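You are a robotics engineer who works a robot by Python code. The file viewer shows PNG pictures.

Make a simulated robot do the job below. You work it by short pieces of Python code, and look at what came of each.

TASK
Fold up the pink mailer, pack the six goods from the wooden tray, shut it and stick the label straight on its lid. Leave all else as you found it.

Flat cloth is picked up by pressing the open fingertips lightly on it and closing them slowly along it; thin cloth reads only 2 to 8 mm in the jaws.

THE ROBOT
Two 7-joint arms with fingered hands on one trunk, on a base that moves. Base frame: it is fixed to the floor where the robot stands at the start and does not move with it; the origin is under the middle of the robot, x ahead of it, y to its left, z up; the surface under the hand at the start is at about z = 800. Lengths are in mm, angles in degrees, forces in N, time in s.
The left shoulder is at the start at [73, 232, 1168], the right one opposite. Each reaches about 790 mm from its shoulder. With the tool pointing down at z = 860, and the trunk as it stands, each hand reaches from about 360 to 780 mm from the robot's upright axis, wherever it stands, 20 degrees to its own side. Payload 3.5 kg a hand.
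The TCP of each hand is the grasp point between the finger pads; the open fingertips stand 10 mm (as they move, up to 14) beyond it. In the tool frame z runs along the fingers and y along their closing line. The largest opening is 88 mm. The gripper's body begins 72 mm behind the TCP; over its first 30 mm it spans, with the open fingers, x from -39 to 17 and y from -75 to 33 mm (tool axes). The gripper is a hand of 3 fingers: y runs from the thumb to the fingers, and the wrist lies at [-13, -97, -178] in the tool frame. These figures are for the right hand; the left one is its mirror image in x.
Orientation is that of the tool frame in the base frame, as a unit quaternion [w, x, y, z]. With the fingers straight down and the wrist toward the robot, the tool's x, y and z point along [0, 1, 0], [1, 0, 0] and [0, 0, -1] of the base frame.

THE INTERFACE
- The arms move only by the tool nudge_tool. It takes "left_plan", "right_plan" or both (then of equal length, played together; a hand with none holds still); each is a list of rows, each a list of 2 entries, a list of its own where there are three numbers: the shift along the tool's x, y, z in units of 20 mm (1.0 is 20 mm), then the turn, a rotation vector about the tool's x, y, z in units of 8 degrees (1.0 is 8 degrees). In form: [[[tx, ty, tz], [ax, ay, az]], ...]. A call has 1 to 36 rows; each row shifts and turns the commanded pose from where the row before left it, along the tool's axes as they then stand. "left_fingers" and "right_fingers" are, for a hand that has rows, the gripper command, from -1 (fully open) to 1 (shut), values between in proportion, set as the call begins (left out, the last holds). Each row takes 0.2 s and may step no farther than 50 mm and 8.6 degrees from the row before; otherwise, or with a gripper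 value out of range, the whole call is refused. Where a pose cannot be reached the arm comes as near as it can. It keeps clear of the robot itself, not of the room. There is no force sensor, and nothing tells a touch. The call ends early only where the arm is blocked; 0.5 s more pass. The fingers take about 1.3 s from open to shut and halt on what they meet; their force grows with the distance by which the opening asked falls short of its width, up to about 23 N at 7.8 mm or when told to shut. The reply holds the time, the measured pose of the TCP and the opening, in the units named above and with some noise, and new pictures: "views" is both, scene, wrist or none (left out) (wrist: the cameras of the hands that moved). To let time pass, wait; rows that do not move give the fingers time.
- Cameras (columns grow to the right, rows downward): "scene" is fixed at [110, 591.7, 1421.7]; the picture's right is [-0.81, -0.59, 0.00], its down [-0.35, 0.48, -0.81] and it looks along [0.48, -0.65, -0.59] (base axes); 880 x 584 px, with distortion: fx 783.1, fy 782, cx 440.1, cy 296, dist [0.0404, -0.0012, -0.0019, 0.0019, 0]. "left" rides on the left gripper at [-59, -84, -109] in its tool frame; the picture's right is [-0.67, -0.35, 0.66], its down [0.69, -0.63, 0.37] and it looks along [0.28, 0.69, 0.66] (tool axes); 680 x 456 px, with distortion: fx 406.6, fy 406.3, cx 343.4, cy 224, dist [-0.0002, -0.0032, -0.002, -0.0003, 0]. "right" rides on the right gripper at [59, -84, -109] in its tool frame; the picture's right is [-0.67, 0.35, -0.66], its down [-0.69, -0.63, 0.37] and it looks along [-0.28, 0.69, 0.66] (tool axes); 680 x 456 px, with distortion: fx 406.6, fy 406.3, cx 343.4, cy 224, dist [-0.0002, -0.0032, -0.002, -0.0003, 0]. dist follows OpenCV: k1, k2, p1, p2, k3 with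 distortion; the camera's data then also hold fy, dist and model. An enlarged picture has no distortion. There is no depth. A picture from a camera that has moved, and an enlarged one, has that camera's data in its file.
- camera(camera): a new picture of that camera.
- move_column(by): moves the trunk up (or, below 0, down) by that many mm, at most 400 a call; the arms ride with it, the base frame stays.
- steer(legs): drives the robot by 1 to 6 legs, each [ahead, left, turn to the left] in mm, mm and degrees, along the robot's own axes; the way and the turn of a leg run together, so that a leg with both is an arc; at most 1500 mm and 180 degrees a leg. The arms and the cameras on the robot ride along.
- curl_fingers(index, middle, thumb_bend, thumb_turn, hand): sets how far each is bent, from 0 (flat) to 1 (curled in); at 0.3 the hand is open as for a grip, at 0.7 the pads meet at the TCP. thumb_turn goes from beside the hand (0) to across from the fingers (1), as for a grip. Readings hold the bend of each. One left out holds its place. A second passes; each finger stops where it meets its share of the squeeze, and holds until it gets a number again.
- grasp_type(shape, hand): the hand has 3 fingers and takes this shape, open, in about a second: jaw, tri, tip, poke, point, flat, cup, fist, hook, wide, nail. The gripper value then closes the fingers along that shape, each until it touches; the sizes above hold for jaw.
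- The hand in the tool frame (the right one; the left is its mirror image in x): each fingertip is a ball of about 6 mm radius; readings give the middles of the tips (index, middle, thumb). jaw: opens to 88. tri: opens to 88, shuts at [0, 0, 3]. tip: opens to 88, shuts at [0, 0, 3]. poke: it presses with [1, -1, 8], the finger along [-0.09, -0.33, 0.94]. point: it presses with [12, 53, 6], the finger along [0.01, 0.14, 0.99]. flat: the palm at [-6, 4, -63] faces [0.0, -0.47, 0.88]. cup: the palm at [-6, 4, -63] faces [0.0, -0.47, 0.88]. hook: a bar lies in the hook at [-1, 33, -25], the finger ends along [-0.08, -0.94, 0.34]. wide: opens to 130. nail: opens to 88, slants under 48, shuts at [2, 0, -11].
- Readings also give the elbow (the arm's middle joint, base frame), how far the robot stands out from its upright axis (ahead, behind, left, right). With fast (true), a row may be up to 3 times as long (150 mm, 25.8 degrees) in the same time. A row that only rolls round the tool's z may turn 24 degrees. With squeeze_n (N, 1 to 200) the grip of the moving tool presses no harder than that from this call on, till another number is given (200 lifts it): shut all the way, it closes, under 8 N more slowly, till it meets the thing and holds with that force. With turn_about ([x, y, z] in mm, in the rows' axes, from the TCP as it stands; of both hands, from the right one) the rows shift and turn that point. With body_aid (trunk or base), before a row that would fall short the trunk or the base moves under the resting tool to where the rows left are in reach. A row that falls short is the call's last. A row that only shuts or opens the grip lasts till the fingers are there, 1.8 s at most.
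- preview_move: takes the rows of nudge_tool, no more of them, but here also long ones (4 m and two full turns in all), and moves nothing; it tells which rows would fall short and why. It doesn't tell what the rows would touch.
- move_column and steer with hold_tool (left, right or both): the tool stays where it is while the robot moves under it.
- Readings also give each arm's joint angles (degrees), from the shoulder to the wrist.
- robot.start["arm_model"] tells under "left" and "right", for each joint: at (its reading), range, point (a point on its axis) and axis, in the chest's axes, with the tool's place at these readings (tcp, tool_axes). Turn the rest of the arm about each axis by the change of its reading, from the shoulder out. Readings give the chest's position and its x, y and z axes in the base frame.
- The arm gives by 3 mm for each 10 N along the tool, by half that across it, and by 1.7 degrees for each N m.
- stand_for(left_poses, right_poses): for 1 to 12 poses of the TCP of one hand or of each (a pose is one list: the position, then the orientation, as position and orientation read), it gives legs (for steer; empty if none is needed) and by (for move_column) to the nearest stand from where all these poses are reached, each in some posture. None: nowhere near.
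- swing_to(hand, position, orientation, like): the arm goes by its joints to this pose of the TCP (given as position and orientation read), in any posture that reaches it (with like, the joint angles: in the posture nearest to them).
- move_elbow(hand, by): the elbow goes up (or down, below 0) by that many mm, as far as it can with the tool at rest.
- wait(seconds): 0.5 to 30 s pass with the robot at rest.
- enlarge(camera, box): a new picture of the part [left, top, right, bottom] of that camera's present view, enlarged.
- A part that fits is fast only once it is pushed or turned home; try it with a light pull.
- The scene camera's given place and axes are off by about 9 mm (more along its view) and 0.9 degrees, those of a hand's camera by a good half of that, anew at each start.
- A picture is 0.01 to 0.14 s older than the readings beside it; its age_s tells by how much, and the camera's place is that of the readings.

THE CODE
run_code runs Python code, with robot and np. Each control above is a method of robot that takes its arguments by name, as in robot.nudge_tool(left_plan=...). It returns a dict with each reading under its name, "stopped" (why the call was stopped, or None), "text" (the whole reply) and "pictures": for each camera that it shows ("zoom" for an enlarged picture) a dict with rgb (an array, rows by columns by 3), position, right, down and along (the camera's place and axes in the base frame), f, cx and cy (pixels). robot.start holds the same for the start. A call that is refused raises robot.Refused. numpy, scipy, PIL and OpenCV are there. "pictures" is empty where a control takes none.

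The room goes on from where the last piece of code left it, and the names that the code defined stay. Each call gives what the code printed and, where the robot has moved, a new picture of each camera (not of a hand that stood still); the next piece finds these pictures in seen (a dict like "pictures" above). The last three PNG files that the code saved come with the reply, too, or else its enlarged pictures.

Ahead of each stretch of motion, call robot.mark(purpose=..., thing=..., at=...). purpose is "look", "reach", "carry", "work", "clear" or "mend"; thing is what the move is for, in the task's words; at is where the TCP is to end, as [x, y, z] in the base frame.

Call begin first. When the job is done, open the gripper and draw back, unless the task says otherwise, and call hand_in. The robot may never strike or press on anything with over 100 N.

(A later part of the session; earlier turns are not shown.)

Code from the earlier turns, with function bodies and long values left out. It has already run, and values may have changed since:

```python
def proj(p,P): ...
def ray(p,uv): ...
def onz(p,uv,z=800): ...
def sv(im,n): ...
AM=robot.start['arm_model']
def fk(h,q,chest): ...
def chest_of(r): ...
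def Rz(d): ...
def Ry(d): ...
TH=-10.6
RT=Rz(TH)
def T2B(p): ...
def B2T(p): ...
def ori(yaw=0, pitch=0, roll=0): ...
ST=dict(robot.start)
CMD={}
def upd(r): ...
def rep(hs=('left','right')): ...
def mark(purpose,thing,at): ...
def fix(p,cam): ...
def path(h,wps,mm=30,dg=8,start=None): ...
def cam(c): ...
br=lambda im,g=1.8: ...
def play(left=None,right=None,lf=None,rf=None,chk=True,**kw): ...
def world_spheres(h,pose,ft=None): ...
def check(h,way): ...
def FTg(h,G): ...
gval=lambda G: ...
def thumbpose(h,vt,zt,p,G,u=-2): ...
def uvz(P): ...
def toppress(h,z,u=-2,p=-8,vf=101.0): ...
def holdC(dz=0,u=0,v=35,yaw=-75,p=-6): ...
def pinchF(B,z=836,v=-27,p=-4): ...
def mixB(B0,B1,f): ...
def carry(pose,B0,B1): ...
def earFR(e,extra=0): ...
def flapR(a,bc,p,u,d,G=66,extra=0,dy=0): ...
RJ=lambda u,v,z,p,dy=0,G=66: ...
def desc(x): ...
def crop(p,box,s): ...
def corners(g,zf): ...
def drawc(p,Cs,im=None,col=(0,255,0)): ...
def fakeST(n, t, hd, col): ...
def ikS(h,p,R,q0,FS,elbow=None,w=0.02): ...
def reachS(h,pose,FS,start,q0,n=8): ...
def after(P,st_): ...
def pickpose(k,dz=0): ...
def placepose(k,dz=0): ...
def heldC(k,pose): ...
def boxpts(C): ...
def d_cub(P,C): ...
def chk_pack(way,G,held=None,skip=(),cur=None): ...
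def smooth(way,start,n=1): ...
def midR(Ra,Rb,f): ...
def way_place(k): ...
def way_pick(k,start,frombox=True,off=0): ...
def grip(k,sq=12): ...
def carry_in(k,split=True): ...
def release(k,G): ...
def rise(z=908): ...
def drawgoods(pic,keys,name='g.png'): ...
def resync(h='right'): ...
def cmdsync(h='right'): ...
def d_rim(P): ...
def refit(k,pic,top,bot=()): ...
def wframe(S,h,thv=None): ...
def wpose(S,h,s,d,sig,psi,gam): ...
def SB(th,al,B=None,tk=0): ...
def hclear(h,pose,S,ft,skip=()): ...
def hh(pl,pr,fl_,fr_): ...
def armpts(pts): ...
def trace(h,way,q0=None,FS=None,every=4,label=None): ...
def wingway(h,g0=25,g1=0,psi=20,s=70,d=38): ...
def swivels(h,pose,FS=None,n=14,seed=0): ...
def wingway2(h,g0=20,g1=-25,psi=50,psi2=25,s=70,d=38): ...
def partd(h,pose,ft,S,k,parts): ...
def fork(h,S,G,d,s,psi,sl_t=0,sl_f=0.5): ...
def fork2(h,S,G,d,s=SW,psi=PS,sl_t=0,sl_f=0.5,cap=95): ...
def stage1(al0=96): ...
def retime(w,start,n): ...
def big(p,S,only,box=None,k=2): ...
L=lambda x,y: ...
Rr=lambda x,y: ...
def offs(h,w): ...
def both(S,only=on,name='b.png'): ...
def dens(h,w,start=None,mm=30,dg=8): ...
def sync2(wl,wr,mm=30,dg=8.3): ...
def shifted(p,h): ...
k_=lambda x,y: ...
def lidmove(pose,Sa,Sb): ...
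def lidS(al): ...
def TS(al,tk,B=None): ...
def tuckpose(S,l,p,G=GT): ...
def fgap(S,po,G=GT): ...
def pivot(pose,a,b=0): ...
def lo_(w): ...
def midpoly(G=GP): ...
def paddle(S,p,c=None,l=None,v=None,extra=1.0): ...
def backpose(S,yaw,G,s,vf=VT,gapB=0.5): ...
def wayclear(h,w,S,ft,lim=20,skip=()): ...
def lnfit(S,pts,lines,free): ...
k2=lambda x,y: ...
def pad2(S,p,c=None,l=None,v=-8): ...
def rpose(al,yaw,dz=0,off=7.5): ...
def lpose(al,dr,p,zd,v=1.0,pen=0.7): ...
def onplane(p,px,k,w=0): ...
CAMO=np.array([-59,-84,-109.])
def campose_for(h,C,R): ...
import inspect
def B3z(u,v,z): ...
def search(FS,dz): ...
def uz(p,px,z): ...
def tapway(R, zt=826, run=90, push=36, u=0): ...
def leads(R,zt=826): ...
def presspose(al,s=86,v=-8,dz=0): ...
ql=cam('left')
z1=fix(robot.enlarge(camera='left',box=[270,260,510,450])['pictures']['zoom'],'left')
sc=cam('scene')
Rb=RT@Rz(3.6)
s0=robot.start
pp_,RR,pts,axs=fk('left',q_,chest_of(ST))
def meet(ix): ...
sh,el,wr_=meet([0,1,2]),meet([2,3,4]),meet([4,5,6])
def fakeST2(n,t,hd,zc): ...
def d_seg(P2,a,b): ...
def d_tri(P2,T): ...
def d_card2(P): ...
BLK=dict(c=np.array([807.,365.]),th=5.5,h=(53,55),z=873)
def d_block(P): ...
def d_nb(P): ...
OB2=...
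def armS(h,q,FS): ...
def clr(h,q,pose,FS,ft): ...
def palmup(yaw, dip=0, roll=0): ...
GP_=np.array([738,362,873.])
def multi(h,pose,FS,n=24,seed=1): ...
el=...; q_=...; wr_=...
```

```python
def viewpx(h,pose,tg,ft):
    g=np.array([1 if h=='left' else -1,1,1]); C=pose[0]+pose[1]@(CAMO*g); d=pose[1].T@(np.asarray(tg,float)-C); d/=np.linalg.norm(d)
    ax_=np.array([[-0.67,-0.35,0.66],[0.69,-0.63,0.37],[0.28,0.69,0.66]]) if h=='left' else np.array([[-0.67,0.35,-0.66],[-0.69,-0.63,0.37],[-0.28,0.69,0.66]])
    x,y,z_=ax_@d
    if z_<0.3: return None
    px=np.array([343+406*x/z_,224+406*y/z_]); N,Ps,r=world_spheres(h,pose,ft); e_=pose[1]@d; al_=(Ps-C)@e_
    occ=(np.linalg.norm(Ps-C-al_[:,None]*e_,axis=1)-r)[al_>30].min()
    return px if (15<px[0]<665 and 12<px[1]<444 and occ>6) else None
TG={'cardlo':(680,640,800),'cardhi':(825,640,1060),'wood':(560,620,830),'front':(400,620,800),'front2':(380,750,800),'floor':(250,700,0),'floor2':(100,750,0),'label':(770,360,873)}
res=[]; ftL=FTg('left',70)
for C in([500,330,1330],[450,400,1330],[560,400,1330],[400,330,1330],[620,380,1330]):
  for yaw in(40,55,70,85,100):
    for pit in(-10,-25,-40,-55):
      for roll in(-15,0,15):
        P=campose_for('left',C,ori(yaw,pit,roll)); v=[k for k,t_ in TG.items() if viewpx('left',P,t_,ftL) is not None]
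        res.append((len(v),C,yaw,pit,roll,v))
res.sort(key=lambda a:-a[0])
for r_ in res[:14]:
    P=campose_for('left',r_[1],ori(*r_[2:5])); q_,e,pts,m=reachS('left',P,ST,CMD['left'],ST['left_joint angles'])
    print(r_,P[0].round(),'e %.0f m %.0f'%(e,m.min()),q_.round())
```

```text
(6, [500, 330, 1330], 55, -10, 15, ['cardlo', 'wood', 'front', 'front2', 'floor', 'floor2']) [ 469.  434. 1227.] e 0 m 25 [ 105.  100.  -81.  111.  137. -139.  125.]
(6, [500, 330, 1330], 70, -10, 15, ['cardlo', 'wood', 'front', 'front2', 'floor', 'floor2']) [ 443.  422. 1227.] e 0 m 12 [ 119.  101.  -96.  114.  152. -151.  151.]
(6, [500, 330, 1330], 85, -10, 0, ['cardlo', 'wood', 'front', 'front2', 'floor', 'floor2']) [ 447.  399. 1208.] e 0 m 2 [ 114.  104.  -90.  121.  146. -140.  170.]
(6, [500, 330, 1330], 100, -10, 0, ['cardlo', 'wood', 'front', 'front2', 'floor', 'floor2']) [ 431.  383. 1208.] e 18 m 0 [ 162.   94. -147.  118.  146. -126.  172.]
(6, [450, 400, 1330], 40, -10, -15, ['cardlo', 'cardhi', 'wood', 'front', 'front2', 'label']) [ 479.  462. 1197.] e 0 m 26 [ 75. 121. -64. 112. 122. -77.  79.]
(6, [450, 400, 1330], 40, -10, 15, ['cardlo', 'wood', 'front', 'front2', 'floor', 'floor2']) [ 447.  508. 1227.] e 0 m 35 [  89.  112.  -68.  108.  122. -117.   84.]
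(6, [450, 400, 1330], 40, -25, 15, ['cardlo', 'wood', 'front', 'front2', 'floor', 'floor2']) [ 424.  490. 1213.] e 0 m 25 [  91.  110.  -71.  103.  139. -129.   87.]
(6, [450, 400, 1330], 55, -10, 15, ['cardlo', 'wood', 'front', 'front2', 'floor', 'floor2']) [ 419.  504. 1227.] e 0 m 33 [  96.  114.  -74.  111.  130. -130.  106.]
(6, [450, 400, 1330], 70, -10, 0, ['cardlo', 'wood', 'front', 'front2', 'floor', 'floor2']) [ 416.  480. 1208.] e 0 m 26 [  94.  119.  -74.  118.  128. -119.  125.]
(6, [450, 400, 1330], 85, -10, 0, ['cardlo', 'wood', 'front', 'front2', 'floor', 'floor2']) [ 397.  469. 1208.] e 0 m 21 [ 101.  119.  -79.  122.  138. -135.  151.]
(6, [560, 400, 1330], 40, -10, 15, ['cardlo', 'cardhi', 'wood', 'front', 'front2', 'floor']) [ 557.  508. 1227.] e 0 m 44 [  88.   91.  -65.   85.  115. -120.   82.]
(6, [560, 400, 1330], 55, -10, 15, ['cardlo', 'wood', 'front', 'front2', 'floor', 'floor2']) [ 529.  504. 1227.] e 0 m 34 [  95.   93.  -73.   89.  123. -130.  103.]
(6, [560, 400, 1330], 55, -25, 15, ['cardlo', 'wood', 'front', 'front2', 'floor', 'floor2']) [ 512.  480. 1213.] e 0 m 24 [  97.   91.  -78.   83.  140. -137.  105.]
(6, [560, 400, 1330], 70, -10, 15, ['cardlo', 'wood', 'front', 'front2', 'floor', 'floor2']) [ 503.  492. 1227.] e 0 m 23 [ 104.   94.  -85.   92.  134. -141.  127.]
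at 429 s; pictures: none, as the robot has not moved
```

```python
LC=[(719,389,873),(724,331,873),(815,340,873),(810,398,873),(755,420,873),(865,425,873),(760,306,800)]
res=[]
for C in([690,200,1270],[690,280,1280],[680,360,1290],[660,300,1290],[700,420,1290]):
  for yaw in(15,30,45):
    for pit in(-10,-20,-30):
      for roll in(-15,0,10):
        P=campose_for('left',C,ori(yaw,pit,roll)); v=[viewpx('left',P,t_,ftL) for t_ in LC]
        if all(a is not None for a in v):
            q_,e,pts,m=reachS('left',P,ST,CMD['left'],ST['left_joint angles']); _,Ps,r=world_spheres('left',P,ftL)
            print(C,yaw,pit,roll,P[0].round(),'e %.0f m %.0f'%(e,m.min()),q_.round(),'clr',round((d_card2(Ps)-r).min()),np.round(v[0]),np.round(v[2]))
```

```text
[ 714.  366. 1160.] e 0 m 44 [  90.   52.  -60.   46.  107. -112.   54.] clr 92 [508. 266.] [497. 155.]
[690, 280, 1280] 15 -30 10 [ 693.  361. 1154.] e 0 m 35 [  92.   48.  -61.   37.  116. -123.   55.] clr 77 [450. 217.] [435. 109.]
[690, 280, 1280] 30 -10 0 [ 716.  363. 1158.] e 0 m 61 [  85.   61.  -60.   65.  102. -103.   79.] clr 85 [503. 335.] [535. 226.]
[690, 280, 1280] 30 -20 0 [ 697.  352. 1149.] e 0 m 51 [  86.   59.  -60.   60.  113. -111.   80.] clr 76 [449. 276.] [478. 171.]
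[690, 280, 1280] 30 -20 10 [ 691.  370. 1160.] e 0 m 46 [  90.   57.  -64.   55.  113. -118.   76.] clr 83 [502. 236.] [521. 123.]
[690, 280, 1280] 30 -30 0 [ 676.  340. 1144.] e 0 m 39 [  87.   57.  -62.   54.  125. -120.   82.] clr 54 [399. 223.] [424. 118.]
[690, 280, 1280] 30 -30 10 [ 672.  359. 1154.] e 0 m 37 [  91.   54.  -65.   48.  124. -127.   78.] clr 63 [443. 188.] [457.  76.]
[690, 280, 1280] 45 -10 0 [ 693.  367. 1158.] e 0 m 55 [  87.   65.  -65.   72.  106. -109.  101.] clr 83 [509. 304.] [571. 205.]
[690, 280, 1280] 45 -20 -15 [ 696.  327. 1138.] e 0 m 53 [  81.   66.  -59.   74.  111. -100.  105.] clr 62 [377. 297.] [443. 214.]
[690, 280, 1280] 45 -20 0 [ 678.  351. 1149.] e 0 m 47 [  87.   64.  -65.   68.  117. -114.  101.] clr 62 [455. 247.] [511. 149.]
[690, 280, 1280] 45 -20 10 [ 668.  367. 1160.] e 0 m 41 [  91.   61.  -69.   63.  120. -123.   98.] clr 70 [505. 205.] [556.  95.]
[690, 280, 1280] 45 -30 0 [ 661.  335. 1144.] e 0 m 35 [  88.   62.  -67.   64.  129. -120.  102.] clr 46 [403. 195.] [455.  95.]
[690, 280, 1280] 45 -30 10 [ 653.  352. 1154.] e 0 m 32 [  92.   59.  -71.   58.  132. -129.   99.] clr 56 [445. 158.] [489.  46.]
[680, 360, 1290] 15 -10 -15 [ 732.  404. 1157.] e 0 m 46 [ 80.  60. -47.  48. 110. -92.  47.] clr 88 [488. 392.] [499. 278.]
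[680, 360, 1290] 15 -10 0 [ 726.  434. 1168.] e 0 m 43 [ 85.  59. -53.  45. 103. -97.  43.] clr 97 [589. 325.] [585. 206.]
[680, 360, 1290] 15 -20 -15 [ 709.  398. 1148.] e 0 m 40 [  82.   58.  -49.   42.  118. -104.   51.] clr 80 [440. 322.] [454. 216.]
[680, 360, 1290] 15 -20 0 [ 705.  428. 1159.] e 0 m 34 [  88.   56.  -54.   36.  110. -108.   44.] clr 90 [526. 261.] [524. 150.]
[680, 360, 1290] 15 -20 10 [ 704.  446. 1170.] e 0 m 30 [  91.   53.  -58.   32.  105. -109.   38.] clr 101 [584. 211.] [570.  93.]
[680, 360, 1290] 15 -30 0 [ 682.  422. 1154.] e 0 m 20 [  92.   50.  -57.   22.  117. -119.   43.] clr 68 [470. 205.] [467.  96.]
[680, 360, 1290] 15 -30 10 [ 683.  441. 1164.] e 2 m 9 [  99.   45.  -86.   11.  131. -113.   29.] clr 79 [516. 160.] [502.  44.]
[680, 360, 1290] 30 -10 -15 [ 719.  416. 1157.] e 0 m 58 [ 78.  67. -51.  60. 105. -90.  68.] clr 85 [497. 382.] [539. 276.]
[680, 360, 1290] 30 -20 -15 [ 698.  404. 1148.] e 0 m 49 [  79.   65.  -53.   55.  115. -100.   71.] clr 75 [449. 312.] [490. 213.]
[680, 360, 1290] 30 -20 0 [ 687.  432. 1159.] e 0 m 47 [  85.   62.  -58.   49.  112. -110.   66.] clr 78 [534. 250.] [564. 138.]
[680, 360, 1290] 30 -30 -15 [ 676.  391. 1144.] e 0 m 38 [  81.   64.  -55.   51.  126. -111.   76.] clr 52 [406. 250.] [447. 153.]
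[680, 360, 1290] 30 -30 0 [ 666.  420. 1154.] e 0 m 40 [  87.   59.  -60.   42.  123. -121.   68.] clr 58 [477. 194.] [505.  83.]
[680, 360, 1290] 30 -30 10 [ 662.  439. 1164.] e 0 m 33 [  91.   55.  -62.   35.  118. -125.   61.] clr 69 [523. 148.] [542.  24.]
[680, 360, 1290] 45 -10 -15 [ 703.  424. 1157.] e 0 m 62 [ 78.  72. -56.  69. 102. -92.  90.] clr 83 [509. 374.] [581. 282.]
[680, 360, 1290] 45 -20 -15 [ 686.  407. 1148.] e 0 m 51 [ 79.  71. -56.  66. 113. -99.  91.] clr 63 [460. 305.] [528. 218.]
[680, 360, 1290] 45 -20 0 [ 668.  431. 1159.] e 0 m 49 [  85.   68.  -62.   59.  115. -113.   87.] clr 68 [545. 241.] [610. 135.]
[680, 360, 1290] 45 -30 -15 [ 668.  389. 1144.] e 0 m 39 [  80.   70.  -58.   62.  125. -107.   94.] clr 46 [417. 243.] [483. 158.]
[680, 360, 1290] 45 -30 0 [ 651.  415. 1154.] e 0 m 37 [  86.   66.  -64.   54.  127. -121.   89.] clr 55 [487. 185.] [547.  80.]
[660, 300, 1290] 15 -10 0 [ 706.  374. 1168.] e 0 m 59 [  83.   64.  -55.   65.  105. -100.   60.] clr 93 [513. 330.] [514. 220.]
[660, 300, 1290] 15 -10 10 [ 704.  391. 1180.] e 0 m 59 [  86.   63.  -58.   64.  102. -105.   58.] clr 105 [576. 284.] [566. 169.]
[660, 300, 1290] 15 -20 0 [ 685.  368. 1159.] e 0 m 49 [  84.   62.  -56.   60.  115. -110.   63.] clr 80 [459. 270.] [459. 166.]
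[660, 300, 1290] 15 -20 10 [ 684.  386. 1170.] e 0 m 49 [  88.   60.  -59.   58.  112. -115.   59.] clr 91 [511. 229.] [500. 120.]
[660, 300, 1290] 15 -30 0 [ 662.  362. 1154.] e 0 m 38 [  86.   60.  -59.   55.  126. -121.   66.] clr 59 [408. 217.] [405. 113.]
[660, 300, 1290] 15 -30 10 [ 663.  381. 1164.] e 0 m 38 [  89.   57.  -62.   51.  122. -126.   61.] clr 70 [452. 181.] [437.  74.]
[660, 300, 1290] 30 -10 -15 [ 699.  356. 1157.] e 0 m 59 [ 77.  70. -53.  76. 105. -91.  83.] clr 82 [430. 360.] [472. 262.]
[660, 300, 1290] 30 -10 0 [ 686.  383. 1168.] e 0 m 58 [  83.   68.  -59.   73.  106. -104.   81.] clr 92 [521. 301.] [552. 194.]
[660, 300, 1290] 30 -20 -15 [ 678.  344. 1148.] e 0 m 48 [ 78.  69. -55.  73. 116. -99.  85.] clr 63 [388. 295.] [429. 202.]
[660, 300, 1290] 30 -20 0 [ 667.  372. 1159.] e 0 m 47 [  85.   67.  -61.   68.  117. -112.   82.] clr 69 [465. 243.] [493. 140.]
[660, 300, 1290] 30 -20 10 [ 661.  390. 1170.] e 0 m 44 [  89.   65.  -64.   65.  117. -120.   79.] clr 80 [516. 200.] [535.  87.]
[660, 300, 1290] 30 -30 0 [ 646.  360. 1154.] e 0 m 35 [  86.   65.  -63.   64.  129. -120.   85.] clr 55 [413. 190.] [438.  86.]
[660, 300, 1290] 30 -30 10 [ 642.  379. 1164.] e 0 m 35 [  90.   63.  -67.   59.  129. -128.   81.] clr 65 [455. 153.] [469.  39.]
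[660, 300, 1290] 45 -10 -15 [ 683.  364. 1157.] e 0 m 60 [ 79.  74. -58.  84. 103. -95. 104.] clr 75 [447. 337.] [514. 253.]
[660, 300, 1290] 45 -10 0 [ 663.  387. 1168.] e 0 m 54 [  86.   72.  -64.   79.  108. -110.  102.] clr 82 [536. 276.] [599. 176.]
[660, 300, 1290] 45 -20 -15 [ 666.  347. 1148.] e 0 m 50 [  80.   73.  -59.   81.  114. -100.  105.] clr 55 [404. 273.] [469. 192.]
[660, 300, 1290] 45 -20 0 [ 648.  371. 1159.] e 0 m 44 [  87.   71.  -66.   75.  120. -115.  102.] clr 65 [479. 219.] [536. 121.]
[660, 300, 1290] 45 -20 10 [ 638.  387. 1170.] e 0 m 40 [  91.   69.  -70.   71.  123. -124.  100.] clr 76 [528. 173.] [581.  59.]
[660, 300, 1290] 45 -30 -15 [ 648.  329. 1144.] e 0 m 39 [  80.   73.  -60.   79.  125. -104.  107.] clr 43 [363. 214.] [426. 132.]
[660, 300, 1290] 45 -30 0 [ 631.  355. 1154.] e 0 m 32 [  88.   70.  -67.   72.  132. -120.  103.] clr 56 [426. 166.] [479.  66.]
[700, 420, 1290] 15 -10 -15 [ 752.  464. 1157.] e 11 m 9 [ 94.  51. -86.  11. 143. -83.  19.] clr 97 [567. 398.] [571. 276.]
[700, 420, 1290] 15 -20 -15 [ 729.  458. 1148.] e 17 m 9 [ 94.  51. -90.  11. 148. -93.  26.] clr 85 [510. 323.] [520. 213.]
[700, 420, 1290] 15 -30 -15 [ 705.  451. 1144.] e 22 m 9 [  94.   51.  -90.   11.  151. -105.   33.] clr 74 [463. 258.] [475. 153.]
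[700, 420, 1290] 15 -30 0 [ 702.  482. 1154.] e 29 m 9 [  96.   50.  -91.   11.  139. -104.   25.] clr 81 [540. 192.] [537.  76.]
[700, 420, 1290] 30 -10 -15 [ 739.  476. 1157.] e 0 m 27 [ 84.  57. -50.  29. 104. -88.  46.] clr 92 [576. 408.] [616. 291.]
[700, 420, 1290] 30 -20 -15 [ 718.  464. 1148.] e 1 m 9 [ 93.  52. -80.  11. 135. -95.  41.] clr 82 [518. 331.] [559. 226.]
[700, 420, 1290] 30 -30 -15 [ 696.  451. 1144.] e 7 m 9 [  94.   52.  -86.   11.  146. -105.   48.] clr 65 [470. 266.] [511. 165.]
[700, 420, 1290] 30 -30 0 [ 686.  480. 1154.] e 16 m 9 [  96.   51.  -91.   11.  139. -107.   41.] clr 68 [549. 198.] [581.  80.]
[700, 420, 1290] 45 -20 -15 [ 706.  467. 1148.] e 0 m 40 [ 82.  64. -54.  42. 111. -99.  74.] clr 76 [524. 341.] [596. 248.]
[700, 420, 1290] 45 -30 -15 [ 688.  449. 1144.] e 0 m 33 [  84.   61.  -55.   35.  121. -109.   77.] clr 55 [475. 274.] [544. 186.]
[700, 420, 1290] 45 -30 0 [ 671.  475. 1154.] e 3 m 9 [  96.   51.  -87.   11.  137. -113.   58.] clr 58 [556. 207.] [624.  95.]
at 429 s; pictures: none, as the robot has not moved
```

```python
V_a=ql; Z_a=z1
P1=campose_for('left',[665,300,1295],ori(32,-16,0)); P2=campose_for('left',[560,400,1330],ori(45,-10,12))
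w1=path('left',[P1],mm=45); w2=path('left',[P2],mm=45,start=P1)
print([round((d_card2(world_spheres('left',p_,ftL)[1])-world_spheres('left',p_,ftL)[2]).min()) for p_ in w1+w2])
mark('look','label',P2[0])
play(left=w1); V_b=cam('left'); px=proj(V_b,np.array([[785,362,873.]]))[0]; print(px)
Z_b=fix(robot.enlarge(camera='left',box=[int(px[0]-105),int(px[1]-80),int(px[0]+105),int(px[1]+80)])['pictures']['zoom'],'left')
play(left=w2); V_c=cam('left'); rep(['left'])
sv(br(V_b['rgb'],1.2),'a.png'); sv(br(Z_b['rgb'],1.2),'b.png'); sv(br(V_c['rgb'],1.2),'c.png')
```

```text
[68, 71, 76, 81, 84, 83, 88, 99, 116, 136, 159]
left 6 rows; ik err 0.0, limit margin 51, elbow t min 313, forearm clear 203, end q [85, 67, -60, 69, 113, -110, 83] elbow [ 360.  421. 1293.]
[502.54496207 185.7448063 ]
left 5 rows; ik err 0.0, limit margin 42, elbow t min 439, forearm clear 265, end q [86, 92, -62, 87, 117, -122, 90] elbow [ 250.  480. 1328.]
left T [ 546.5  503.  1221.1] err [-3.6 -0.7 -1.4] rot [-0.4  0.2  0.3] gap 57.0 bend [0.44, 0.44, 0.44, 0.99] 
   tips [[572.9, 523.4, 1211.2], [563.5, 535.0, 1213.7], [520.4, 477.7, 1224.6]] q [85, 93, -62, 88, 118, -122, 90] elb [ 244.  482. 1332.]
at 433 s; pictures: scene, left, a.png, b.png, c.png
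```

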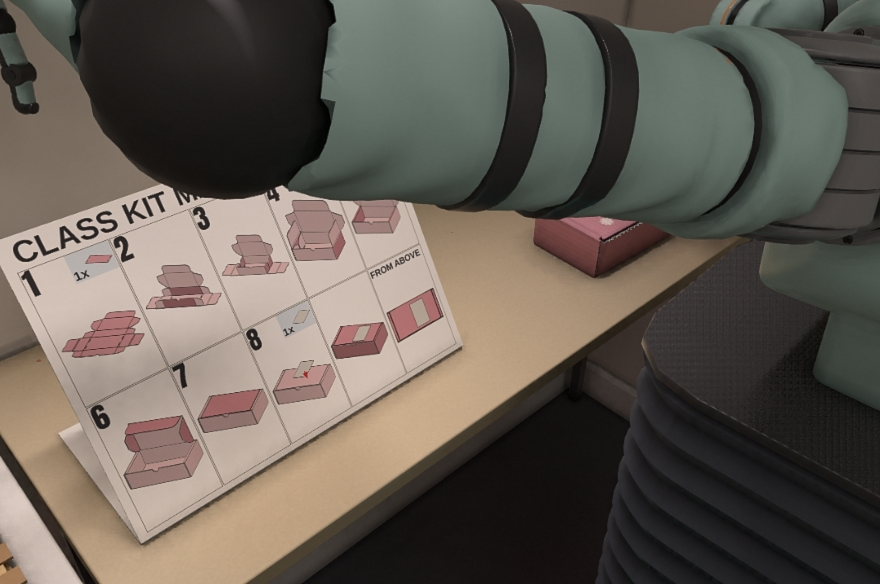

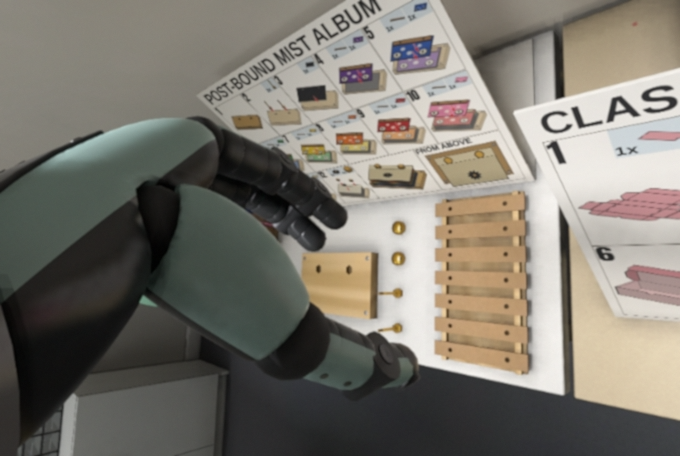

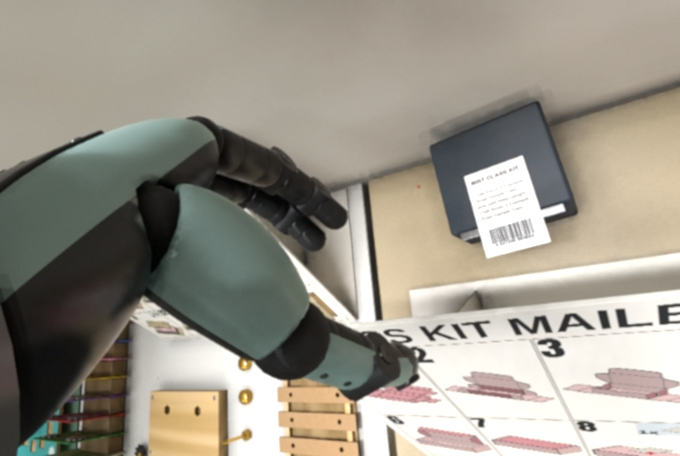

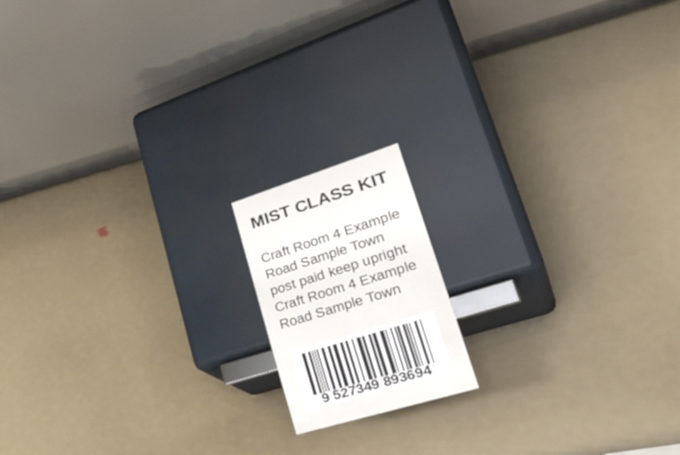

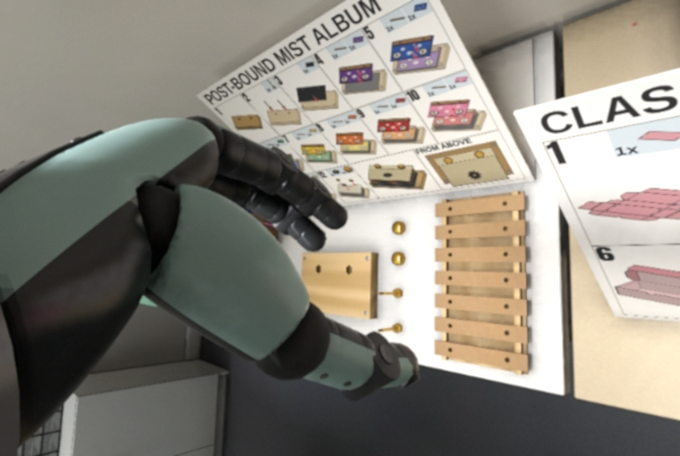

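```python
def tri2(obs):
    A=np.zeros((3,3));b=np.zeros(3)
    for p,px in obs:
        d=ray(p,np.array(px,float)); d/=np.linalg.norm(d); M=np.eye(3)-np.outer(d,d); A+=M; b+=M@p['position']
    X=np.linalg.solve(A,b); res=[]
    for p,px in obs:
        d=ray(p,np.array(px,float)); d/=np.linalg.norm(d); w=X-p['position']; res.append(round(float(np.linalg.norm(w-(w@d)*d)),1))
    return X.round(1),res
print('FL',tri2([(Z_a,(319,399)),(Z_b,(297,434))])); print('FR',tri2([(Z_a,(407,335)),(Z_b,(479,388))])); print('BR',tri2([(Z_a,(305,153)),(Z_b,(399,143))]))
print('foot FR',tri2([(Z_a,(494,213)),(Z_b,(555,308))])); print('bar L',tri2([(Z_a,(270,366)),(Z_b,(225,384))]))
for z_ in(870,876):
    print(z_,[onz(Z_b,np.array(px,float),z_).round(1).tolist() for px in[(232,202),(399,143),(479,388),(297,434),(134,117),(193,368),(225,384),(519,302),(514,280)]])
for nm,px,zs in[('nb card foot R',(535,180),(800,)),('nb card foot mid',(350,205),(800,)),('nb card edge',(442,0),(950,1000,1050)),('nb card top L',(196,96),(1000,1050,1100)),('nb base back',(534,38),(800,)),('nb front',(564,393),(800,)),('nb front2',(420,362),(800,)),('my front',(575,397),(800,)),('my front2',(679,418),(800,)),('rack',(527,374),(800,830)),('rack2',(437,203),(800,830)),('my card TL',(514,112),(1068,)),('my card foot',(616,317),(800,))]:
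    print(nm,[onz(V_c,np.array(px,float),z_).round(0).tolist() for z_ in zs])
print('card TL',tri2([(V_c,(514,112)),(sc,(-1,238))]))
print('gusset2',onz(V_b,np.array([478,291.]),803).round(0),'plate',onz(V_b,np.array([409,290.]),803).round(0))
```

```text
FL (array([716.8, 388.9, 874.4]), [1.7, 1.7])
FR (array([722.4, 329.4, 874.6]), [1.7, 1.7])
BR (array([811.5, 337.6, 876.7]), [1.9, 1.9])
foot FR (array([758.3, 303.8, 803.6]), [1.5, 1.5])
bar L (array([739.4, 411.6, 872.4]), [1.7, 1.7])
870 [[806.5, 398.7, 870.0], [812.0, 338.1, 870.0], [721.4, 329.6, 870.0], [715.8, 389.6, 870.0], [852.4, 431.4, 870.0], [746.4, 423.0, 870.0], [738.2, 412.1, 870.0], [747.3, 312.7, 870.0], [754.9, 312.7, 870.0]]
876 [[804.4, 397.3, 876.0], [809.8, 337.6, 876.0], [720.5, 329.2, 876.0], [714.9, 388.3, 876.0], [849.6, 429.6, 876.0], [745.1, 421.2, 876.0], [737.0, 410.5, 876.0], [746.0, 312.5, 876.0], [753.5, 312.5, 876.0]]
nb card foot R [[670.0, 589.0, 800.0]]
nb card foot mid [[667.0, 918.0, 800.0]]
nb card edge [[859.0, 634.0, 950.0], [819.0, 603.0, 1000.0], [778.0, 572.0, 1050.0]]
nb card top L [[878.0, 1154.0, 1000.0], [828.0, 1040.0, 1050.0], [779.0, 926.0, 1100.0]]
nb base back [[861.0, 587.0, 800.0]]
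nb front [[414.0, 561.0, 800.0]]
nb front2 [[414.0, 760.0, 800.0]]
my front [[412.0, 549.0, 800.0]]
my front2 [[414.0, 456.0, 800.0]]
rack [[427.0, 602.0, 800.0], [434.0, 591.0, 830.0]]
rack2 [[654.0, 733.0, 800.0], [648.0, 714.0, 830.0]]
my card TL [[657.0, 506.0, 1068.0]]
my card foot [[507.0, 506.0, 800.0]]
card TL (array([ 654.6,  501.8, 1071.5]), [2.4, 2.4])
gusset2 [688. 420. 803.] plate [700. 506. 803.]
at 433 s; pictures: none, as the robot has not moved
```

```python
cands=[]
for k,v in list(globals().items()):
    if isinstance(v,dict) and 'rgb' in v and 'position' in v: cands.append((k,v['rgb'].shape[:2],np.round(v['position']).tolist(),round(v['f'])))
print(cands)
sv(br(robot.start['pictures']['scene']['rgb'],1.3),'a.png')
```

```text
[('sc', (584, 880), [-2.0, 610.0, 1431.0], 783), ('pz', (580, 880), [110.0, 592.0, 1422.0], 3799), ('q', (580, 880), [-2.0, 610.0, 1431.0], 1793), ('HT1', (455, 680), [111.0, -450.0, 1136.0], 686), ('zp', (580, 880), [110.0, 592.0, 1422.0], 5284), ('q2', (580, 880), [-2.0, 610.0, 1431.0], 3116), ('q3', (580, 880), [-2.0, 610.0, 1431.0], 4882), ('QF', (580, 880), [-2.0, 610.0, 1431.0], 2847), ('qr', (456, 680), [434.0, -271.0, 1030.0], 407), ('ql', (456, 680), [687.0, 65.0, 1241.0], 407), ('zq', (455, 680), [416.0, -132.0, 952.0], 3065), ('zq2', (455, 680), [417.0, -135.0, 952.0], 1379), ('zq1', (455, 680), [418.0, -132.0, 952.0], 1379), ('zl', (455, 680), [354.0, -112.0, 1075.0], 1230), ('z2', (455, 680), [687.0, 65.0, 1241.0], 915), ('zq3', (455, 680), [418.0, -135.0, 952.0], 1379), ('z3', (455, 680), [687.0, 65.0, 1241.0], 810), ('zq4', (455, 680), [416.0, -133.0, 953.0], 1379), ('z4', (580, 880), [-2.0, 610.0, 1431.0], 12264), ('zl2', (455, 680), [354.0, -112.0, 1075.0], 1427), ('zl3', (455, 680), [410.0, -15.0, 927.0], 1846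), ('zl4', (455, 680), [408.0, -13.0, 927.0], 1846), ('zr', (455, 680), [377.0, -256.0, 979.0], 1536), ('PT', (455, 680), [201.0, -420.0, 1126.0], 686), ('PT2', (975, 575), [201.0, -420.0, 1126.0], 1715), ('PN', (580, 880), [-2.0, 610.0, 1431.0], 5289), ('qr2', (456, 680), [433.0, -436.0, 1023.0], 407), ('l_', (456, 680), [390.0, -255.0, 1097.0], 407), ('pic', (456, 680), [353.0, -319.0, 1070.0], 407), ('z1', (455, 680), [687.0, 65.0, 1241.0], 968), ('V_a', (456, 680), [687.0, 65.0, 1241.0], 407), ('Z_a', (455, 680), [687.0, 65.0, 1241.0], 968), ('V_b', (456, 680), [656.0, 299.0, 1293.0], 407), ('Z_b', (455, 680), [656.0, 299.0, 1293.0], 1155), ('V_c', (456, 680), [550.0, 399.0, 1331.0], 407)]
at 433 s; pictures: a.png
```

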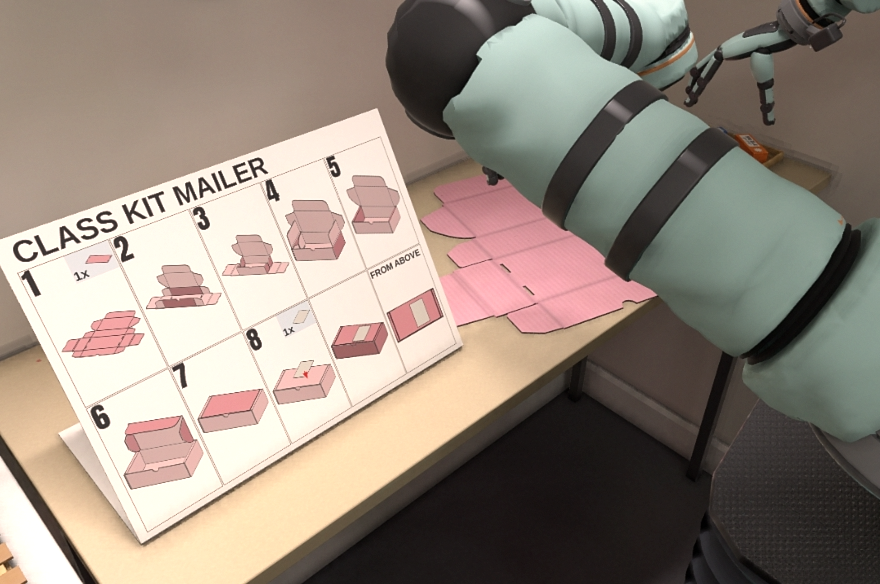

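```python
def d_card2(P):
    P2=P[:,[0,2]]; dt=np.maximum(np.maximum(86-P[:,1],P[:,1]-507),0)
    d=np.hypot(d_seg(P2,(514,800),(661,1070)),dt)-3
    for tg_ in(171,421): d=np.minimum(d,np.hypot(d_tri(P2,[(516,800),(692,800),(628,1005)]),np.maximum(np.abs(P[:,1]-tg_)-2,0)))
    return d
def d_nb(P):
    d=np.hypot(d_seg(P[:,[0,2]],(670,800),(816,1068)),np.maximum(587-P[:,1],0))
    e=np.c_[np.abs(P[:,0]-540)-120,588-P[:,1],P[:,2]-850]; return np.minimum(d,np.linalg.norm(np.maximum(e,0),axis=1))
LAB=dict(c=np.array([764.3,363.4,874.5]),th=5.3,L=90,W=60)
def Lb(a,b,z=0): return LAB['c']+Rz(LAB['th'])@np.array([a-LAB['L']/2,b,z])   # a from the front edge, b to the left
print(Lb(0,30).round(1),Lb(0,-30).round(1),Lb(90,-30).round(1))
BLK=dict(c=Lb(31.5+53.5,0)[:2],th=5.3,h=(53.5,59),z=874)
def d_bar(P):
    L=(P-Lb(28,0,-2.5))@Rz(LAB['th']); d=np.abs(L)-[4,50,2]; return np.linalg.norm(np.maximum(d,0),axis=1)+np.minimum(d.max(1),0)
OB2.update(card=d_card2,nb=d_nb,block=lambda P:np.minimum(d_block(P),d_bar(P)))
def armS(h,q,FS):
    _,_,pts,axs=fk(h,q,chest_of(FS)); pts=B2T(pts); sh=pts[1]; el=pts[3]; wr=pts[5]
    return np.vstack([el+(wr-el)*np.linspace(0,1,13)[:,None],sh+(el-sh)*np.linspace(0.3,1,5)[:,None]]),np.r_[np.linspace(55,48,13),np.full(5,55)],el,wr
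print(B2T(np.array([115.4,-52.4,0])).round(1))
ftP=FTg('left',44); lo,hi=np.array(AM['left']['range']).T
for yawh in(-84,-78,-72):
  for b_ in (10,):
    pose=(Lb(12,b_),palmup(yawh))
    for st_ in[(128,350,0,1100),(128,430,0,1148),(128,430,0,1100),(128,430,0,1055),(128,520,0,1100),(128,520,0,1055)]:
        FS=fakeST2(*st_); q0=np.array([76,29,-70,52,135,-55,120.]); out=[]
        for dq in(-30,0,30):
            q1=q0.copy(); q1[2]+=dq; q1[4]-=dq; q_,e,pts=ikS('left',*pose,q1,FS)
            a,hc_,el,wr_=clr('left',q_,pose,FS,ftP); out.append((round(e),a['card'],a['nb'],el.round().astype(int).tolist()))
            if dq==0: qq=q_
        print(yawh,st_,qq.round().astype(int).tolist(),out)
    print('   hand',hc_,'wrist',wr_.round())
```

```text
[716.7 389.1 874.5] [722.3 329.4 874.5] [811.9 337.7 874.5]
[123.1 -30.3   0. ]
-84 (128, 350, 0, 1100) [75, 46, -68, 75, 139, -53, 130] [(0, 26, 22, [490, 712, 1077]), (0, 28, 22, [477, 719, 1027]), (0, 28, 22, [461, 707, 974])]
-84 (128, 430, 0, 1148) [73, 28, -70, 56, 137, -51, 125] [(0, 26, 22, [492, 708, 1086]), (0, 27, 22, [478, 713, 1046]), (0, 26, 22, [460, 701, 1003])]
-84 (128, 430, 0, 1100) [80, 36, -72, 70, 134, -47, 135] [(0, 31, 22, [511, 735, 1077]), (0, 33, 22, [499, 744, 1028]), (0, 33, 22, [481, 733, 973])]
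-84 (128, 430, 0, 1055) [88, 43, -73, 80, 132, -46, 144] [(0, 33, 22, [524, 751, 1069]), (0, 35, 22, [515, 763, 1012]), (0, 36, 22, [501, 753, 948])]
-84 (128, 520, 0, 1100) [85, 22, -75, 58, 132, -44, 138] [(0, 33, 22, [519, 745, 1073]), (0, 34, 22, [511, 755, 1029]), (0, 34, 22, [492, 745, 978])]
-84 (128, 520, 0, 1055) [93, 29, -77, 69, 129, -42, 148] [(0, 35, 22, [537, 762, 1068]), (0, 37, 22, [533, 776, 1015]), (0, 37, 22, [516, 766, 950])]
   hand {'card': 27, 'block': 6, 'nb': 15, 'wall': 73, 'table': 24} wrist [699. 546. 971.]
-78 (128, 350, 0, 1100) [76, 49, -72, 81, 133, -43, 136] [(0, 16, 37, [488, 719, 1088]), (0, 17, 37, [473, 729, 1036]), (0, 17, 37, [455, 719, 974])]
-78 (128, 430, 0, 1148) [74, 31, -75, 64, 131, -40, 132] [(0, 16, 37, [492, 719, 1095]), (0, 17, 37, [478, 728, 1053]), (0, 17, 37, [455, 717, 1000])]
-78 (128, 430, 0, 1100) [82, 39, -78, 76, 127, -36, 143] [(0, 18, 37, [511, 739, 1092]), (0, 20, 37, [499, 753, 1041]), (0, 20, 37, [477, 744, 970])]
-78 (128, 430, 0, 1055) [90, 45, -79, 85, 124, -36, 153] [(0, 20, 37, [523, 750, 1089]), (0, 22, 37, [515, 769, 1026]), (0, 23, 37, [497, 761, 945])]
-78 (128, 520, 0, 1100) [88, 25, -82, 65, 126, -33, 147] [(0, 19, 37, [521, 748, 1090]), (0, 21, 37, [514, 764, 1044]), (0, 21, 37, [490, 756, 973])]
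-78 (128, 520, 0, 1055) [97, 31, -84, 75, 122, -31, 158] [(0, 21, 37, [536, 759, 1091]), (0, 23, 37, [535, 780, 1035]), (0, 23, 37, [513, 773, 943])]
   hand {'card': 15, 'block': 8, 'nb': 31, 'wall': 87, 'table': 24} wrist [681. 542. 971.]
-72 (128, 350, 0, 1100) [79, 51, -78, 86, 125, -32, 144] [(0, 2, 54, [488, 720, 1104]), (0, 4, 54, [473, 736, 1051]), (0, 4, 54, [449, 727, 972])]
-72 (128, 430, 0, 1148) [77, 33, -82, 70, 125, -28, 140] [(0, 3, 54, [494, 722, 1109]), (0, 4, 54, [482, 735, 1069]), (0, 4, 54, [450, 727, 996])]
-72 (128, 430, 0, 1100) [89, 41, -89, 82, 122, -23, 151] [(0, 4, 54, [512, 735, 1113]), (0, 6, 54, [505, 753, 1070]), (0, 6, 54, [471, 748, 962])]
-72 (128, 430, 0, 1055) [90, 46, -79, 90, 107, -32, 170] [(0, 5, 54, [522, 741, 1113]), (0, 6, 54, [513, 774, 1027]), (0, 6, 54, [511, 775, 1012])]
-72 (128, 520, 0, 1100) [97, 26, -98, 70, 129, -17, 151] [(0, 5, 54, [521, 742, 1111]), (0, 6, 54, [520, 757, 1086]), (0, 6, 54, [484, 759, 961])]
-72 (128, 520, 0, 1055) [112, 30, -107, 79, 139, -11, 150] [(0, 6, 54, [533, 748, 1115]), (0, 6, 54, [535, 757, 1101]), (0, 6, 54, [536, 774, 1068])]
   hand {'card': -1, 'block': 8, 'nb': 47, 'wall': 100, 'table': 24} wrist [663. 536. 971.]
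at 433 s; pictures: none, as the robot has not moved
```

```python
FSg=fakeST2(125,370,3.6,1131)
GJ=46; ftP=FTg('left',GJ); print(ftP.round(1))
def bywrist(W,R): return (np.asarray(W,float)-R@np.array([13,-97,-178.]),R)
def gapc(z): return np.array([592+0.545*(z-800)+4,547,z])
def wrist_of(P): return P[0]+P[1]@np.array([13,-97,-178.])
WF=(Lb(12,12),palmup(-82.5)); W2=(Lb(9,50,0),palmup(-86,14)); W1=(Lb(14,85,35),palmup(-90,30)); W0=(np.array([725,470,1120.]),palmup(-95,42))
for W in(W0,W1,W2,WF): print(W[0].round(),wrist_of(W).round(),gapc(wrist_of(W)[2]).round())
def scan(h,way,FS,q0,ft,every=1,extra=None):
    q_=np.array(q0,float); lo,hi=np.array(AM[h]['range']).T; mins={}
    for i,P in enumerate(way):
        q_,e,pts=ikS(h,*P,q_,FS); a,b_,el,wr_=clr(h,q_,P,FS,ft)
        if every and(i%every==0 or i==len(way)-1): print(i,q_.round().astype(int).tolist(),'e%.0f m%.0f'%(e,np.minimum(q_-lo,hi-q_).min()),'arm',a['card'],a['nb'],'hand',b_,el.round().astype(int).tolist())
    return q_
q_=np.array(ST['left_joint angles'],float)
for f in np.linspace(0,1,6)[1:]:
    q_,e,pts=ikS('left',*CMD['left'],q_,fakeST2(123+2*f,-30+400*f,3.6,1231)); print(q_.round(),round(e),pts[3].round())
q_,e,pts=ikS('left',*CMD['left'],q_,FSg); print(q_.round(),round(e),pts[3].round())
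way=path('left',[W0,W1,W2,WF],mm=35); scan('left',way,FSg,q_,ftP,every=2)
RT_=(np.array([520,-400,1045.]),ori(35,0,0)); wr=path('right',[RT_],mm=40); check('right',wr)
```

```text
[[ -5.   22.5   2.5]
 [  9.   23.    3. ]
 [ -0.  -23.    2. ]]
[ 725.  470. 1120.] [ 718.  538. 1311.] [ 875.  547. 1311.]
[726. 445. 910.] [ 713.  551. 1083.] [ 750.  547. 1083.]
[724. 410. 874.] [ 700.  558. 1012.] [ 711.  547. 1012.]
[730. 372. 874.] [694. 547. 972.] [689. 547. 972.]
[  93.   88.  -67.   98.  126. -130.  109.] 0 [ 267.  551. 1338.]
[ 102.   82.  -75.  104.  134. -136.  127.] 0 [ 297.  610. 1356.]
[ 110.   73.  -81.  106.  141. -137.  140.] 0 [ 333.  654. 1379.]
[ 117.   61.  -86.  104.  146. -136.  150.] 0 [ 367.  682. 1402.]
[ 121.   48.  -88.   98.  150. -134.  156.] 0 [ 394.  698. 1418.]
[ 157.   48. -114.   91.  164. -123.  135.] 1 [ 338.  663. 1411.]
0 [149, 48, -108, 87, 164, -126, 142] e2 m0 arm 302 364 hand {'card': 141, 'block': 368, 'nb': 262, 'wall': 253, 'table': 395} [366, 671, 1389]
2 [138, 47, -101, 77, 164, -126, 149] e0 m0 arm 269 347 hand {'card': 98, 'block': 325, 'nb': 215, 'wall': 197, 'table': 367} [405, 675, 1352]
4 [131, 44, -100, 66, 164, -119, 150] e0 m0 arm 236 296 hand {'card': 64, 'block': 284, 'nb': 169, 'wall': 139, 'table': 337} [429, 671, 1323]
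6 [124, 41, -98, 56, 164, -113, 151] e0 m0 arm 203 244 hand {'card': 47, 'block': 247, 'nb': 127, 'wall': 87, 'table': 306} [451, 665, 1290]
8 [117, 41, -96, 55, 160, -103, 150] e0 m4 arm 161 189 hand {'card': 47, 'block': 200, 'nb': 99, 'wall': 64, 'table': 260} [463, 672, 1258]
10 [111, 42, -95, 62, 153, -91, 147] e0 m11 arm 106 134 hand {'card': 39, 'block': 140, 'nb': 79, 'wall': 64, 'table': 198} [469, 689, 1229]
12 [105, 42, -95, 64, 148, -80, 144] e0 m16 arm 52 87 hand {'card': 18, 'block': 81, 'nb': 65, 'wall': 65, 'table': 136} [474, 697, 1195]
14 [97, 40, -94, 64, 144, -71, 140] e0 m20 arm 16 56 hand {'card': 10, 'block': 33, 'nb': 49, 'wall': 65, 'table': 75} [478, 698, 1156]
16 [90, 39, -89, 64, 144, -62, 133] e0 m20 arm 20 40 hand {'card': 16, 'block': 11, 'nb': 33, 'wall': 71, 'table': 46} [475, 706, 1120]
18 [82, 36, -82, 63, 146, -53, 125] e0 m18 arm 25 27 hand {'card': 24, 'block': 8, 'nb': 21, 'wall': 75, 'table': 27} [469, 705, 1079]
19 [78, 34, -78, 61, 148, -50, 120] e0 m16 arm 23 24 hand {'card': 25, 'block': 7, 'nb': 18, 'wall': 77, 'table': 23} [466, 699, 1056]
right 5 rows; ik err 0.0, limit margin 18, elbow t min -563, forearm clear 295, end q [29, 116, -45, 122, 126, -30, -13] elbow [ 204. -547. 1351.]
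at 433 s; pictures: none, as the robot has not moved
```

```python
def mincl(P,ft,fore=np.array([-0.76,0.56,0.3])):
    N,Q,r=world_spheres('left',P,ft); W=wrist_of(P); A=W+np.outer(np.linspace(0,150,7),fore/np.linalg.norm(fore))
    Q=np.vstack([Q,A]); r=np.r_[r,np.full(7,50)]
    return {k:float((OB2[k](Q)-r).min()) for k in('card','nb','wall','block')}
W3=(Lb(9,50,0),palmup(-86,14))
for nm,z_,dips,bs in(('W2',28,(22,28,34),(70,85,100)),('W1',90,(34,42),(80,100,120)),('W0',170,(42,50),(90,110,130))):
    res=[]
    for dip in dips:
        for b_ in bs:
            for a_ in(10,25,40,55):
                for y_ in(-85,-92,-99,-106):
                    P=(Lb(a_,b_,z_),palmup(y_,dip)); c=mincl(P,ftP); res.append((round(min(c['card'],c['nb'],c['wall'],c['block']*2)),dip,b_,a_,y_,{k:round(v) for k,v in c.items()},wrist_of(P).round().tolist()))
    res.sort(key=lambda a:-a[0]); print(nm); [print('  ',r_) for r_ in res[:4]]
```

```text
W2
   (30, 22, 100, 10, -85, {'card': 30, 'nb': 30, 'wall': 78, 'block': 44}, [696.0, 587.0, 1059.0])
   (30, 22, 100, 10, -92, {'card': 39, 'nb': 30, 'wall': 68, 'block': 43}, [712.0, 589.0, 1059.0])
   (28, 28, 100, 10, -99, {'card': 33, 'nb': 28, 'wall': 62, 'block': 45}, [725.0, 572.0, 1072.0])
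   (28, 34, 85, 55, -85, {'card': 29, 'nb': 28, 'wall': 29, 'block': 31}, [745.0, 541.0, 1082.0])
W1
   (45, 34, 100, 25, -106, {'card': 46, 'nb': 48, 'wall': 45, 'block': 80}, [748.0, 554.0, 1144.0])
   (43, 34, 80, 25, -106, {'card': 44, 'nb': 57, 'wall': 43, 'block': 70}, [750.0, 535.0, 1144.0])
   (41, 42, 80, 25, -106, {'card': 41, 'nb': 72, 'wall': 49, 'block': 73}, [743.0, 510.0, 1156.0])
   (40, 42, 100, 25, -106, {'card': 40, 'nb': 55, 'wall': 51, 'block': 83}, [741.0, 529.0, 1156.0])
W0
   (59, 50, 130, 25, -92, {'card': 62, 'nb': 67, 'wall': 59, 'block': 170}, [721.0, 532.0, 1243.0])
   (59, 50, 130, 25, -99, {'card': 60, 'nb': 64, 'wall': 59, 'block': 170}, [726.0, 533.0, 1243.0])
   (58, 42, 130, 25, -92, {'card': 62, 'nb': 65, 'wall': 58, 'block': 167}, [722.0, 559.0, 1236.0])
   (58, 50, 110, 25, -106, {'card': 60, 'nb': 75, 'wall': 58, 'block': 161}, [733.0, 513.0, 1243.0])
at 433 s; pictures: none, as the robot has not moved
```

```python
mark('clear','pink mailer',RT_[0]); play(right=wr); rep(['right'])
mark('reach','label',WF[0])
r=upd(robot.steer(legs=[[27,399,0]],hold_tool='left')); print(r['stopped'],[l for l in r['text'].split('\n') if l.split(':')[0] not in ST])
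x,y,hd_=ST['robot x, y, heading']; print(B2T(np.array([x,y,0.])).round(1),hd_-TH)
rep(['left','right'])
```

```text
right 5 rows; ik err 0.0, limit margin 18, elbow t min -563, forearm clear 295, end q [29, 116, -45, 122, 126, -30, -13] elbow [ 204. -547. 1351.]
right T [ 520.1 -398.8 1041.8] err [ 0.1  1.2 -3.2] rot [ 0.  -0.3 -0.3] gap 3.4 bend [0.69, 0.69, 0.69, 1.0] 
   tips [[524.0, -390.1, 1038.9], [532.1, -402.6, 1038.9], [512.8, -404.3, 1038.9]] q [25, 117, -43, 122, 125, -28, -13] elb [ 207. -544. 1354.]
None []
[121.4 365.2   0. ] 3.5999999999999996
left T [ 545.3  501.9 1220.7] err [-4.8 -1.9 -1.8] rot [-0.   0.1  0.4] gap 57.0 bend [0.44, 0.44, 0.44, 0.99] 
   tips [[571.7, 522.4, 1211.0], [562.3, 534.0, 1213.6], [519.2, 476.5, 1224.0]] q [120, 49, -86, 100, 151, -136, 158] elb [ 394.  698. 1415.]
right T [5.2460e+02 4.0000e-01 1.0419e+03] err [  4.6 400.4  -3.1] rot [ 0.1 -0.1  0.1] gap 3.4 bend [0.69, 0.69, 0.69, 1.0] 
   tips [[528.3, 9.2, 1039.0], [536.6, -3.3, 1038.9], [517.2, -5.1, 1039.0]] q [25, 117, -43, 122, 124, -28, -13] elb [ 205. -150. 1355.]
at 444 s; pictures: scene, right
```

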